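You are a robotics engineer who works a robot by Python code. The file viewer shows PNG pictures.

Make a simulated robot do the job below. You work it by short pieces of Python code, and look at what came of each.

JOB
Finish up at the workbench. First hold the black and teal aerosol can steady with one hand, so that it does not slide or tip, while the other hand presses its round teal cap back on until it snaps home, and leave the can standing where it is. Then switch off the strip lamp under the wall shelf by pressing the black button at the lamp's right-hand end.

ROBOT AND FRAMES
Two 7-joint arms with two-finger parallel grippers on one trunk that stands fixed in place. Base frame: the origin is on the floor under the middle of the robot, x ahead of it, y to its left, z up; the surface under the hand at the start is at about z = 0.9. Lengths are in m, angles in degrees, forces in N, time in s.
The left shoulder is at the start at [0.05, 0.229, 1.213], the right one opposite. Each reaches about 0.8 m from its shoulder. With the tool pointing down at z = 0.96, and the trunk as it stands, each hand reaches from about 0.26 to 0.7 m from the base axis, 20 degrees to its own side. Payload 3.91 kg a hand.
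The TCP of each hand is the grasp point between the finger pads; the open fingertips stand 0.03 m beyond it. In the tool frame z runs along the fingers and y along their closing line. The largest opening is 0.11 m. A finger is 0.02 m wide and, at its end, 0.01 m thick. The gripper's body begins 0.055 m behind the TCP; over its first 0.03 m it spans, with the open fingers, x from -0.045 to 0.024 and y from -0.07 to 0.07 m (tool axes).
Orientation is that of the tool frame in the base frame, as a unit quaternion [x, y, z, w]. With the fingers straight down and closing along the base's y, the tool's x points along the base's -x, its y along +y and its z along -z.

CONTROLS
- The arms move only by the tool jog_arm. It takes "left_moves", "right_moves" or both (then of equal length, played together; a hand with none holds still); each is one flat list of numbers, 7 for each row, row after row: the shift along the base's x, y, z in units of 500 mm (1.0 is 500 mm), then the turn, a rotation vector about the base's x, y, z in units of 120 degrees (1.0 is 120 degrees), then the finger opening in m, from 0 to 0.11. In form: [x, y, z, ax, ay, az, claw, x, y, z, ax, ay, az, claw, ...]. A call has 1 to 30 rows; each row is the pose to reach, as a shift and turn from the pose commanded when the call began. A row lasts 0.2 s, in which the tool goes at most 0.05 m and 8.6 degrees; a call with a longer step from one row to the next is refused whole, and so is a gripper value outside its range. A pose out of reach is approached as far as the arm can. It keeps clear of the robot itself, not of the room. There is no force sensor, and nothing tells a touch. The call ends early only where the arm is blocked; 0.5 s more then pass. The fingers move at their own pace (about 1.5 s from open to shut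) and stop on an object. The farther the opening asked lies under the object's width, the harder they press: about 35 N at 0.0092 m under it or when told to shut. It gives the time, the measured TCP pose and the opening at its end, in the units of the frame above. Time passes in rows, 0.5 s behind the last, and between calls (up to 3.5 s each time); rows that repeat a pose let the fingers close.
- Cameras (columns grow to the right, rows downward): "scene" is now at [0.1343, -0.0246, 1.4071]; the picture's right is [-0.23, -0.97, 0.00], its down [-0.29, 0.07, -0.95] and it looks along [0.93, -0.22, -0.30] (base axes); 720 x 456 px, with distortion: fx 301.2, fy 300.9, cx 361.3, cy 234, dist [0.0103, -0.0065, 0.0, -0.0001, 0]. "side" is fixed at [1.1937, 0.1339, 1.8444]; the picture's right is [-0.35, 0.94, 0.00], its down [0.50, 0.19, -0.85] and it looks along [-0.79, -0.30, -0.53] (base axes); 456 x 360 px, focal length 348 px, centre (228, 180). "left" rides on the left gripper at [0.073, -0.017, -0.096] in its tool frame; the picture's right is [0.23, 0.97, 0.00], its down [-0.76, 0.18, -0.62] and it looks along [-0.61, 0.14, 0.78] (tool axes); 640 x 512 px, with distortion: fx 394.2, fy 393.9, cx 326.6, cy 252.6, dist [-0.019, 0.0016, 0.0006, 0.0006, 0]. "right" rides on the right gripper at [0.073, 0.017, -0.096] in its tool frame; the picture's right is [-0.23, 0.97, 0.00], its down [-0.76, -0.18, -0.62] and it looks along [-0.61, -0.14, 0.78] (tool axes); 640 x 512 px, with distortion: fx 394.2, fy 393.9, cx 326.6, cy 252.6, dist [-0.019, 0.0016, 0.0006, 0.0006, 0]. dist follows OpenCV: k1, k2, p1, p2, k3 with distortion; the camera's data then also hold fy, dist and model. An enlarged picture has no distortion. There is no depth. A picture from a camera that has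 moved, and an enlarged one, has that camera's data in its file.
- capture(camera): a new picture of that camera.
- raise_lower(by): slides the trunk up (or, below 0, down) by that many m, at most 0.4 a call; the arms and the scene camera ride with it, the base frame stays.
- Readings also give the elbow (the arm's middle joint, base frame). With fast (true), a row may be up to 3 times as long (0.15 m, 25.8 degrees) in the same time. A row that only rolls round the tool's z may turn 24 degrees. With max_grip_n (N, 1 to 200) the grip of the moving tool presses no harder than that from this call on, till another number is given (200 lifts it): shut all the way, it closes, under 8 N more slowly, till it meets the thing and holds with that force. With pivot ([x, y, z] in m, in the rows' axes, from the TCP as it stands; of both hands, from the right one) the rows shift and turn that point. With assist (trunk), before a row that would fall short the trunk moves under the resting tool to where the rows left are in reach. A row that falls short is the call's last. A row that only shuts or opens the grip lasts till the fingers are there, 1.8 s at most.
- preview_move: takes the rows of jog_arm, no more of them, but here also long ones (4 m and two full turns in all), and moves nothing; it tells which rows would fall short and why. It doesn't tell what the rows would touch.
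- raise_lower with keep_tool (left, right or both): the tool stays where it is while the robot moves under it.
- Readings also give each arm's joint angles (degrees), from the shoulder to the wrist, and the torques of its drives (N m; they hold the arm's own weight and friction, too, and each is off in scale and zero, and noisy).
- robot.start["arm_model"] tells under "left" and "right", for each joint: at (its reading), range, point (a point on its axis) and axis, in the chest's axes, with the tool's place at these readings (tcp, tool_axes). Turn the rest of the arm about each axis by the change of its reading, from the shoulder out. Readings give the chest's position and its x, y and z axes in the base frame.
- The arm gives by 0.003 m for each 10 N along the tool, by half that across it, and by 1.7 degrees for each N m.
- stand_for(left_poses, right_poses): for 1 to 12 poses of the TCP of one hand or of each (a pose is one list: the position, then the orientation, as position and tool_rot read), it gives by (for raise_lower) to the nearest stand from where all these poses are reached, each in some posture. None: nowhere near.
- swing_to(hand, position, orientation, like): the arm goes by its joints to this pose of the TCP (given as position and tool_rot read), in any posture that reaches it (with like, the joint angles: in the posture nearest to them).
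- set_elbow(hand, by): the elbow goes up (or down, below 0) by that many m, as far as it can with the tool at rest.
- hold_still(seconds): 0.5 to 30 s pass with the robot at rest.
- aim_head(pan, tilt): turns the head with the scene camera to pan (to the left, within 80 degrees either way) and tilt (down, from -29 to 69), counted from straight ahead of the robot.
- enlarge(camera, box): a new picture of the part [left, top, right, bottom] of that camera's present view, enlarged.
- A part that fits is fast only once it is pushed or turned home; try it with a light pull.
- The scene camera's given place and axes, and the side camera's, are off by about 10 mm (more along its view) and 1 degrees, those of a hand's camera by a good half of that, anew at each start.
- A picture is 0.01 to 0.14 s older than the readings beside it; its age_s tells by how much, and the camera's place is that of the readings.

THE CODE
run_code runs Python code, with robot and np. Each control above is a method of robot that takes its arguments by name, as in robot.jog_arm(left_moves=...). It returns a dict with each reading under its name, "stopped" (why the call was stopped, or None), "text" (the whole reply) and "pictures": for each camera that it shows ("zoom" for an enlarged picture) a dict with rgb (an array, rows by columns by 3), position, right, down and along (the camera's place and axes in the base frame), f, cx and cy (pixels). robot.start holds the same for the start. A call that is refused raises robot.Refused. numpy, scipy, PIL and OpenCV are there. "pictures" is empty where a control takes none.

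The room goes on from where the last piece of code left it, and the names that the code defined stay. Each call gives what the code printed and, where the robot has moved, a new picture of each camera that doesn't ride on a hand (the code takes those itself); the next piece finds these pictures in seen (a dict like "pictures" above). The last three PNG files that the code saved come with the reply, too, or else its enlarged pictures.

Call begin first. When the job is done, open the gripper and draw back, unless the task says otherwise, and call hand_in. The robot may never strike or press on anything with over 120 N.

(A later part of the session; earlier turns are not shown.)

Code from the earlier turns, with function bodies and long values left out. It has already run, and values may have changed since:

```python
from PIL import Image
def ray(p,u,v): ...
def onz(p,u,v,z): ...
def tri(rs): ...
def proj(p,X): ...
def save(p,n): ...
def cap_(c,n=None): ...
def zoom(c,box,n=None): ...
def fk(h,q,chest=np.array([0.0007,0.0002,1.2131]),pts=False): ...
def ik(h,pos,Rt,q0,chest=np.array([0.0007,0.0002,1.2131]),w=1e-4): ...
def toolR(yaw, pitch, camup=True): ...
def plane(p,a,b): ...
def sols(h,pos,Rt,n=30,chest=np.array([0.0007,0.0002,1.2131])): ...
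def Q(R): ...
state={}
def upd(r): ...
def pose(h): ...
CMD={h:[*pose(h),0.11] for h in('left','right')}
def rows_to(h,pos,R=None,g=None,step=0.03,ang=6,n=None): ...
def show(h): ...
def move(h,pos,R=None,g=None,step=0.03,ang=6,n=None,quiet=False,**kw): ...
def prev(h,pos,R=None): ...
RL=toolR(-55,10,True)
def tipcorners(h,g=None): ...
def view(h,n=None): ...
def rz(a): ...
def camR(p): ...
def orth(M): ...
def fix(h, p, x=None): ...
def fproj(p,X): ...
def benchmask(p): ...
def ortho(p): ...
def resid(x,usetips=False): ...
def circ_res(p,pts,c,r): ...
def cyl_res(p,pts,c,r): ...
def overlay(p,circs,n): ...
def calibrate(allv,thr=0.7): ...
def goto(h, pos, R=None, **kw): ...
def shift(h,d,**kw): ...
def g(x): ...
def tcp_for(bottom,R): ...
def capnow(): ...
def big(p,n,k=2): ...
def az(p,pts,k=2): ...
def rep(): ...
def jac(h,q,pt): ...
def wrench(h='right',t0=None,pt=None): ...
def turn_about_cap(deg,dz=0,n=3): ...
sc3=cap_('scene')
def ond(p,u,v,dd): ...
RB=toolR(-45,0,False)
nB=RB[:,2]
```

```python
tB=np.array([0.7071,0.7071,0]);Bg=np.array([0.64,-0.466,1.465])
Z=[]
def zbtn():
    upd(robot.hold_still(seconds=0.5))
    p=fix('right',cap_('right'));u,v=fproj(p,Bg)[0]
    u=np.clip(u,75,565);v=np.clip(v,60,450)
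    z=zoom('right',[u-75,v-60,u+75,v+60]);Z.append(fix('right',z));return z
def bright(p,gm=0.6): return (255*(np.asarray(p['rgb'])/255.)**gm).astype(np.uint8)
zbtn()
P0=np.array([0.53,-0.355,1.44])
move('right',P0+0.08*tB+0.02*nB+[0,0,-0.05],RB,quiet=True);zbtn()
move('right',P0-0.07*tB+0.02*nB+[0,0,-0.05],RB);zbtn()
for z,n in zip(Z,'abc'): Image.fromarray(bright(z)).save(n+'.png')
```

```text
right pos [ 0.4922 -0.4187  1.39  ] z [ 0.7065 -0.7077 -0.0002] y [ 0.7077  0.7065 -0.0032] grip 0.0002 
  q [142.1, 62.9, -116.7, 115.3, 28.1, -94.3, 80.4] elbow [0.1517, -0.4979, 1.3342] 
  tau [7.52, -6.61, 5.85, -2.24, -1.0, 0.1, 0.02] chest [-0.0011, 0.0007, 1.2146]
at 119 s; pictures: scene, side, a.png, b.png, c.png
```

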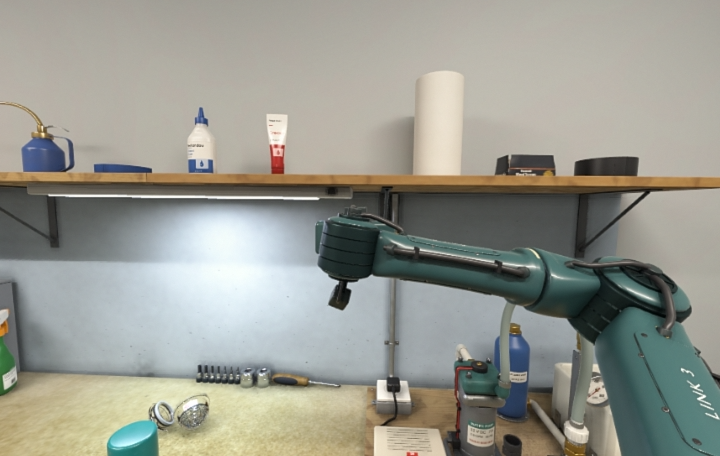

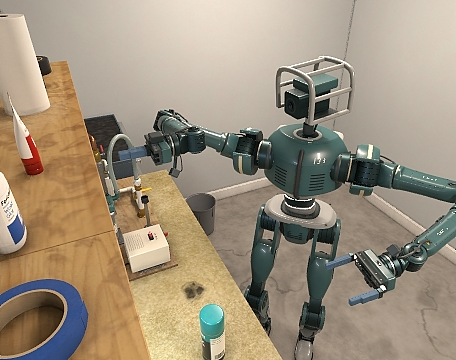

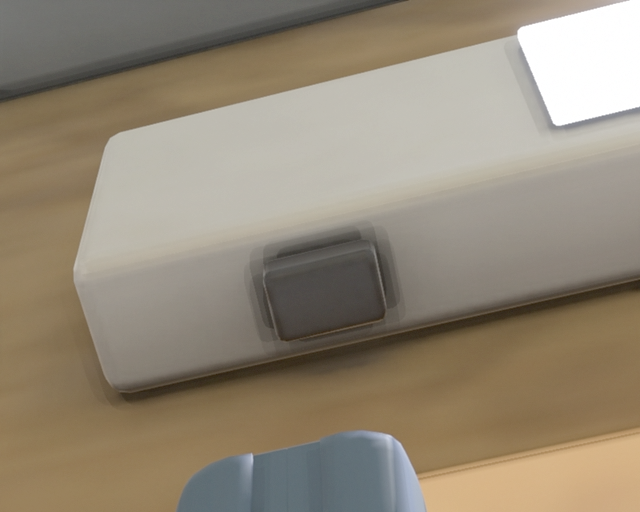

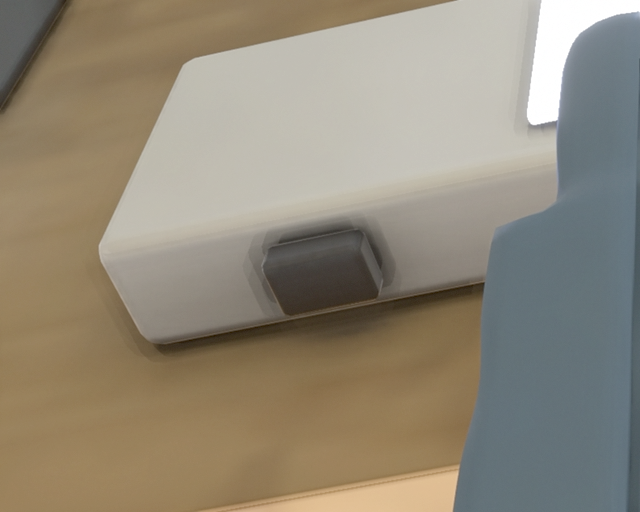

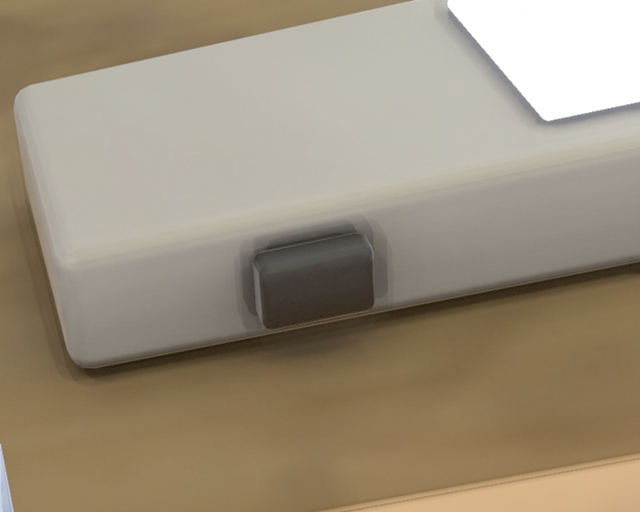

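```python
def T3(*uv):
    x,e=tri([ray(z,*a) for z,a in zip(Z,uv) if a is not None]);return x,np.round(np.array(e)*1000,1),'n %.4f t %.4f'%(x@nB,x@tB)
print('btn top right',T3((283,339),(287,315),(268,328)))
print('btn top left',T3((385,317),(379,296),(374,306)))
print('btn bot right',T3((265,278),(264,267),(259,269)))
print('btn bot left',T3((373,255),(360,247),(370,247)))
print('btn centre',T3((326,297),(322,281),(318,288)))
print('housing low front',T3((78,272),(102,252),(66,265)))
print('housing top front',T3((120,390),(153,342),(86,367)))
print('diffuser',T3((556,126),(531,125),(546,121)))
for z,a in zip(Z,((500,463),(340,486),(500,482))):
    print('shelf edge',onz(z,*a,1.478),onz(z,*a,1.478)@nB)
```

```text
btn top right (array([ 0.6322, -0.4714,  1.4748]), array([0.9, 0.9, 0.3]), 'n 0.7804 t 0.1137')
btn top left (array([ 0.6445, -0.4597,  1.4749]), array([1. , 1. , 0.4]), 'n 0.7808 t 0.1307')
btn bot right (array([ 0.6328, -0.4728,  1.4646]), array([1. , 0.7, 0.5]), 'n 0.7818 t 0.1132')
btn bot left (array([ 0.6454, -0.4606,  1.4649]), array([1.1, 0.9, 0.5]), 'n 0.7821 t 0.1307')
btn centre (array([ 0.6386, -0.466 ,  1.4696]), array([1. , 0.9, 0.4]), 'n 0.7811 t 0.1221')
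housing low front (array([ 0.6161, -0.4983,  1.4594]), array([0.6, 1. , 0.5]), 'n 0.7880 t 0.0833')
housing top front (array([ 0.6164, -0.4976,  1.4802]), array([1. , 1.1, 0.4]), 'n 0.7877 t 0.0840')
diffuser (array([ 0.6785, -0.4485,  1.4569]), array([1. , 1. , 0.2]), 'n 0.7969 t 0.1627')
shelf edge [ 0.6167 -0.4136  1.478 ] 0.7284722583155601
shelf edge [ 0.6124 -0.4302  1.478 ] 0.7372496511666801
shelf edge [ 0.6161 -0.4236  1.478 ] 0.7351588649187994
at 119 s; pictures: none, as the robot has not moved
```

```python
def Pn(n,t=0.122,z=1.4625): return n*nB+t*tB+np.array([0,0,z])
def tip():
    p,R=pose('right');x=p+0.03*R[:,2];return np.array([x@nB,x@tB,x[2]])
move('right',Pn(0.66),RB,step=0.02,quiet=True);print(tip())
move('right',Pn(0.695),RB,step=0.012);print(tip())
e=np.array([0.122,1.4625])-tip()[1:]
shift('right',e[0]*tB*0.7+[0,0,e[1]*0.7],n=2,quiet=True);print(tip())
assert tip()[2]<1.466
shift('right',0.025*nB,step=0.008,quiet=True);print(tip())
assert tip()[2]<1.466
shift('right',0.023*nB,step=0.006);print(tip())
tauB=np.array(state['right_joint torques'])
p=cap_('right');Image.fromarray(bright(p)).save('a.png')
z=zoom('right',[240,110,440,270]);Image.fromarray(bright(z)).save('b.png')
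print(fproj(fix('right',z),np.array([[0.6322,-0.4714,1.4748],[0.6445,-0.4597,1.4749],[0.6328,-0.4728,1.4646],[0.6454,-0.4606,1.4649]])))
z=zoom('left',[0,0,640,512],'c.png')
```

```text
[0.6893 0.1237 1.4632]
right pos [ 0.5777 -0.4043  1.4618] z [ 0.7052 -0.709  -0.0021] y [ 0.709   0.7052 -0.0024] grip 0.0002 
  q [138.6, 45.7, -114.0, 88.0, 33.5, -84.3, 75.9] elbow [0.2105, -0.4394, 1.3817] 
  tau [10.44, -4.91, 5.82, -1.87, -1.09, 0.32, -0.01] chest [-0.0002, -0.0006, 1.213]
[0.7244 0.1225 1.4617]
[0.7242 0.1215 1.463 ]
[0.7486 0.1212 1.4626]
right pos [ 0.6114 -0.4399  1.4633] z [ 0.7084 -0.7058 -0.0028] y [ 0.7058  0.7084 -0.0042] grip 0.0002 
  q [135.6, 44.4, -115.0, 77.6, 32.9, -75.6, 74.1] elbow [0.2209, -0.4303, 1.376] 
  tau [11.48, -4.64, 5.65, -1.63, -1.01, 0.34, 0.0] chest [-0.0001, -0.0005, 1.2142]
[0.7734 0.1213 1.4632]
[[242.8967 330.5776]
 [371.638  303.3987]
 [218.706  258.4937]
 [356.0856 230.5263]]
at 125 s; pictures: scene, side, a.png, b.png, c.png
```

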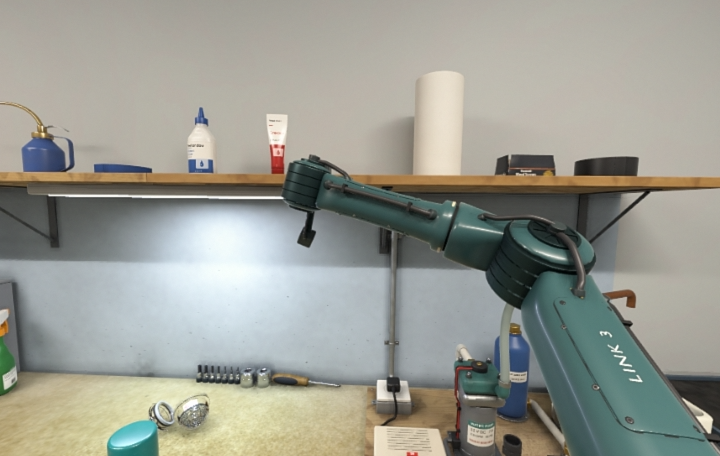

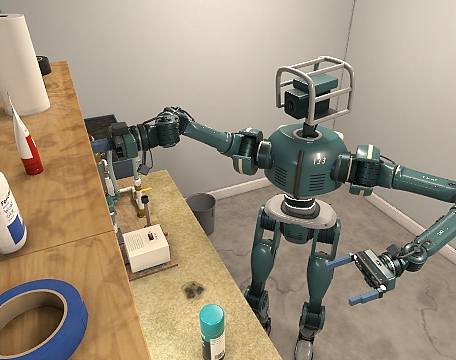

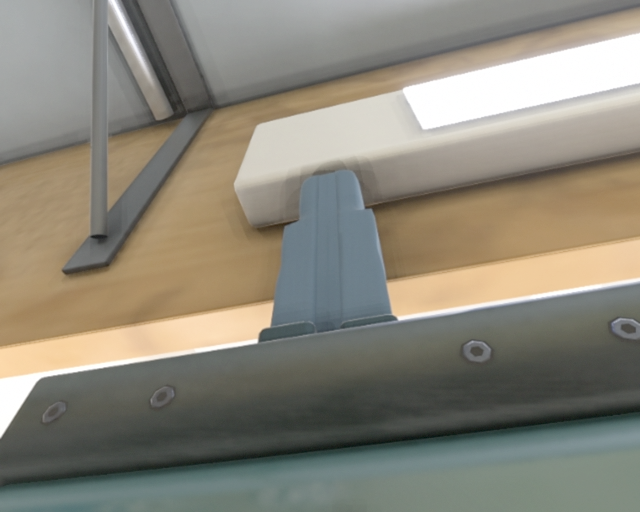

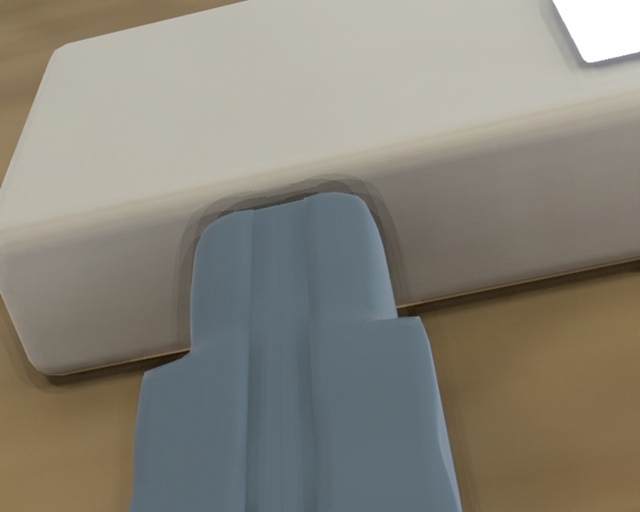

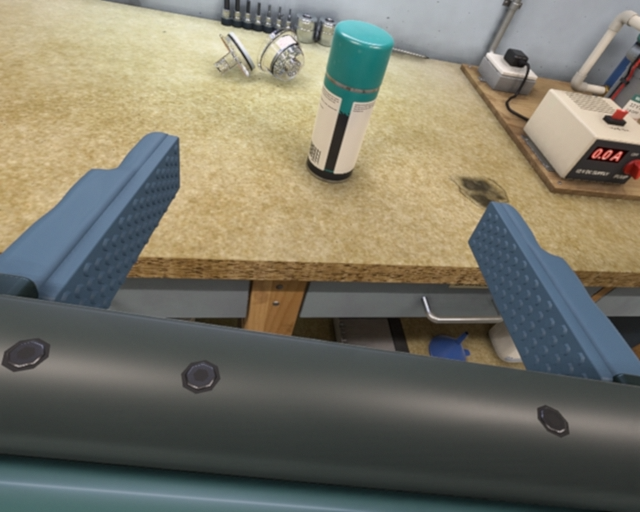

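```python
def lit():
    p=cap_('right');u,v=fproj(fix('right',p),Pn(0.812,0.20,1.457))[0];u,v=int(u),int(v)
    return float(np.asarray(p['rgb'])[v-4:v+5,u-4:u+5].mean()),p
def fn():
    p,R=pose('right');J=jac('right',state['right_joint angles'],p+0.03*R[:,2])[:3]
    w=1/np.array([0.6,0.6,0.4,0.5,0.1,0.1,0.06]);dt=np.array(state['right_joint torques'])-tauB
    F=np.linalg.lstsq(J.T*w[:,None],dt*w,rcond=None)[0];return F@nB,F[2]
print(lit()[0])
for k in range(10):
    r=shift('right',0.002*nB,n=2,quiet=True);b,p=lit();f=fn()
    print('cmd %.4f'%(CMD['right'][0]@nB+0.03),tip(),'F',np.round(f,1),'lamp',b)
    if b<225 or f[0]>15 or r['stopped']: break
save(p,'a.png')
```

```text
254.74897119341563
cmd 0.7750 [0.7741 0.1215 1.4642] F [ 0.4 -0.1] lamp 254.84773662551441
cmd 0.7770 [0.7754 0.1217 1.463 ] F [0.6 0. ] lamp 254.679012345679
cmd 0.7790 [0.7796 0.1217 1.4622] F [0.9 0.7] lamp 254.78189300411523
cmd 0.7810 [0.7785 0.1208 1.4625] F [0.7 0.6] lamp 154.19753086419752
at 127 s; pictures: scene, side, a.png
```

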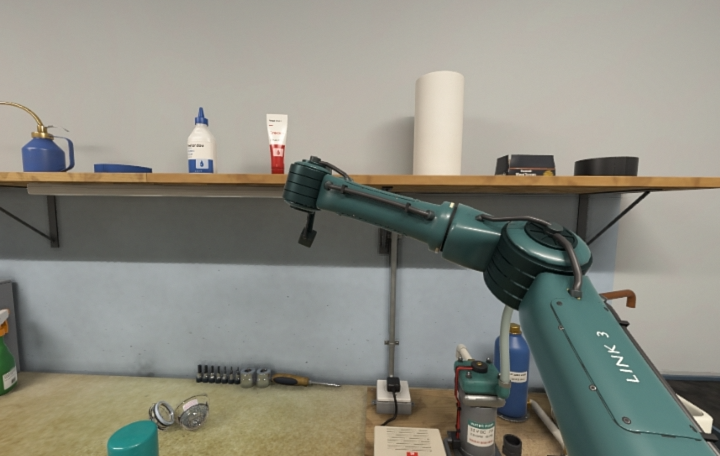

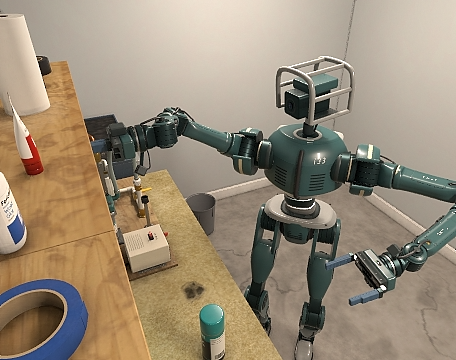

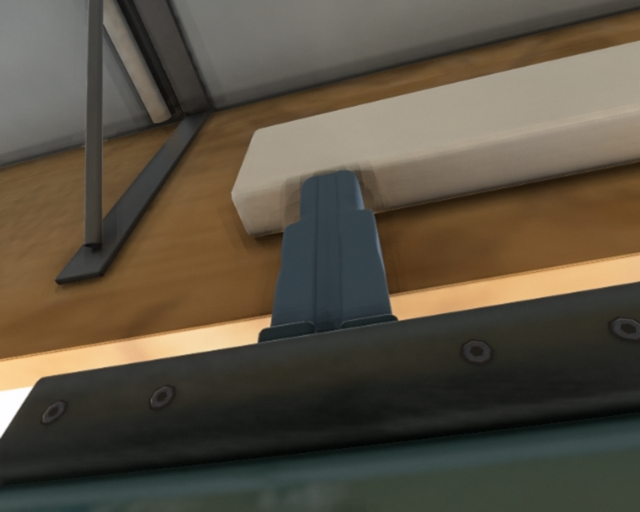

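```python
shift('right',-0.03*nB,step=0.01,quiet=True)
shift('right',-0.08*nB,step=0.02,quiet=True)
move('right',[0.53,-0.25,1.30],toolR(-10,35,False),ang=5)
shift('right',[0,0,0],g=0.11,n=1,max_grip_n=200)
upd(robot.aim_head(pan=-25,tilt=17));upd(robot.hold_still(seconds=3))
zoom('scene',[100,60,460,200],'a.png')
p=cap_('left');z=zoom('left',[260,10,440,190]);
overlay(fix('left',z),[(np.array([0.677,-0.109,0.901]),0.0325)],'b.png')
```

```text
right pos [ 0.5295 -0.2484  1.3007] z [ 0.8088 -0.1443 -0.5701] y [ 0.1755  0.9845 -0.0003] grip 0.0002 
  q [131.9, 52.3, -103.8, 110.8, 69.4, -78.2, 69.2] elbow [0.206, -0.4604, 1.3446] 
  tau [9.85, -3.28, 6.16, -2.57, -0.7, 0.32, -0.06] chest [0.0003, -0.0002, 1.2139]
right pos [ 0.5295 -0.2485  1.301 ] z [ 0.8086 -0.1452 -0.5702] y [0.1772 0.9842 0.0006] grip 0.1102 
  q [131.9, 52.3, -103.7, 110.8, 69.4, -78.2, 69.2] elbow [0.206, -0.4604, 1.3446] 
  tau [9.57, -3.31, 5.95, -2.21, -0.78, 0.35, -0.01] chest [0.0003, -0.0002, 1.2139]
at 138 s; pictures: scene, side, a.png, b.png
```

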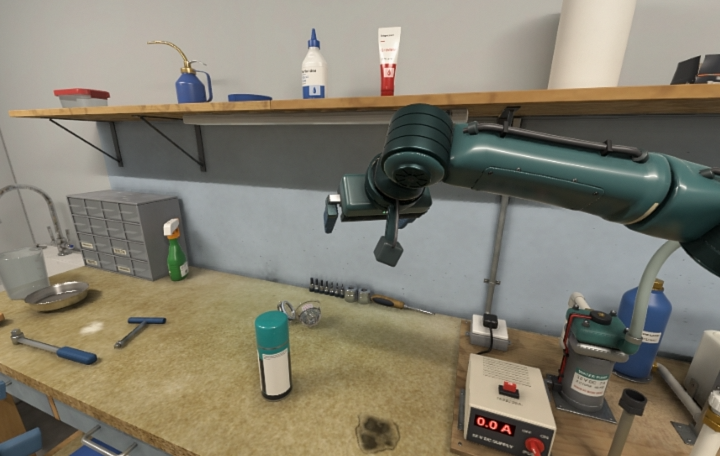

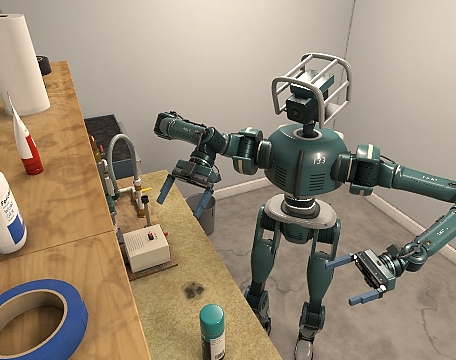

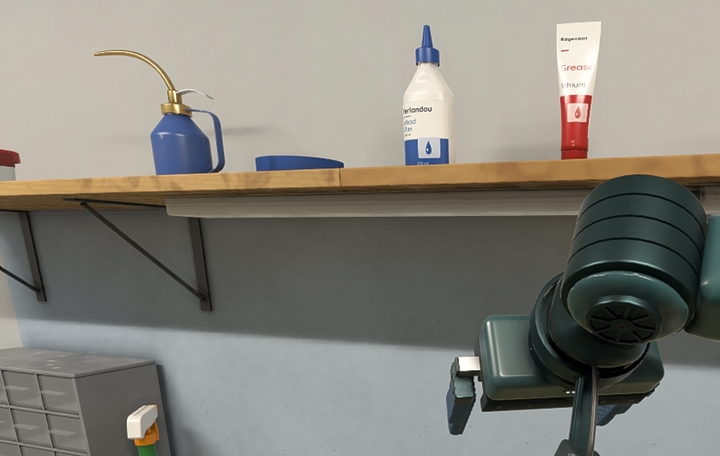

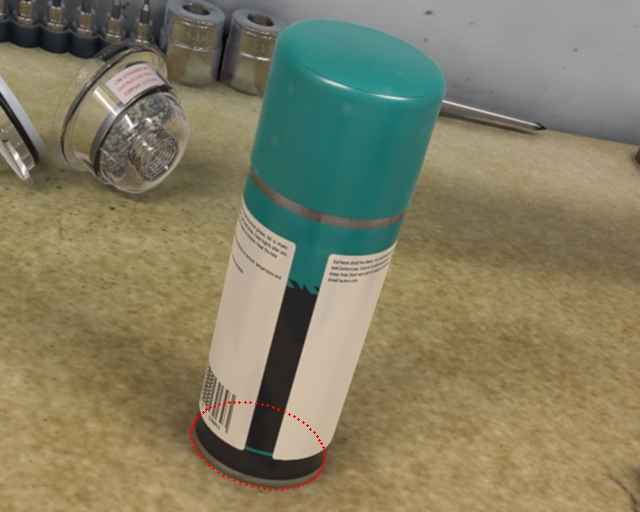

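Request:
hand_in()

```text
Handed in.
```

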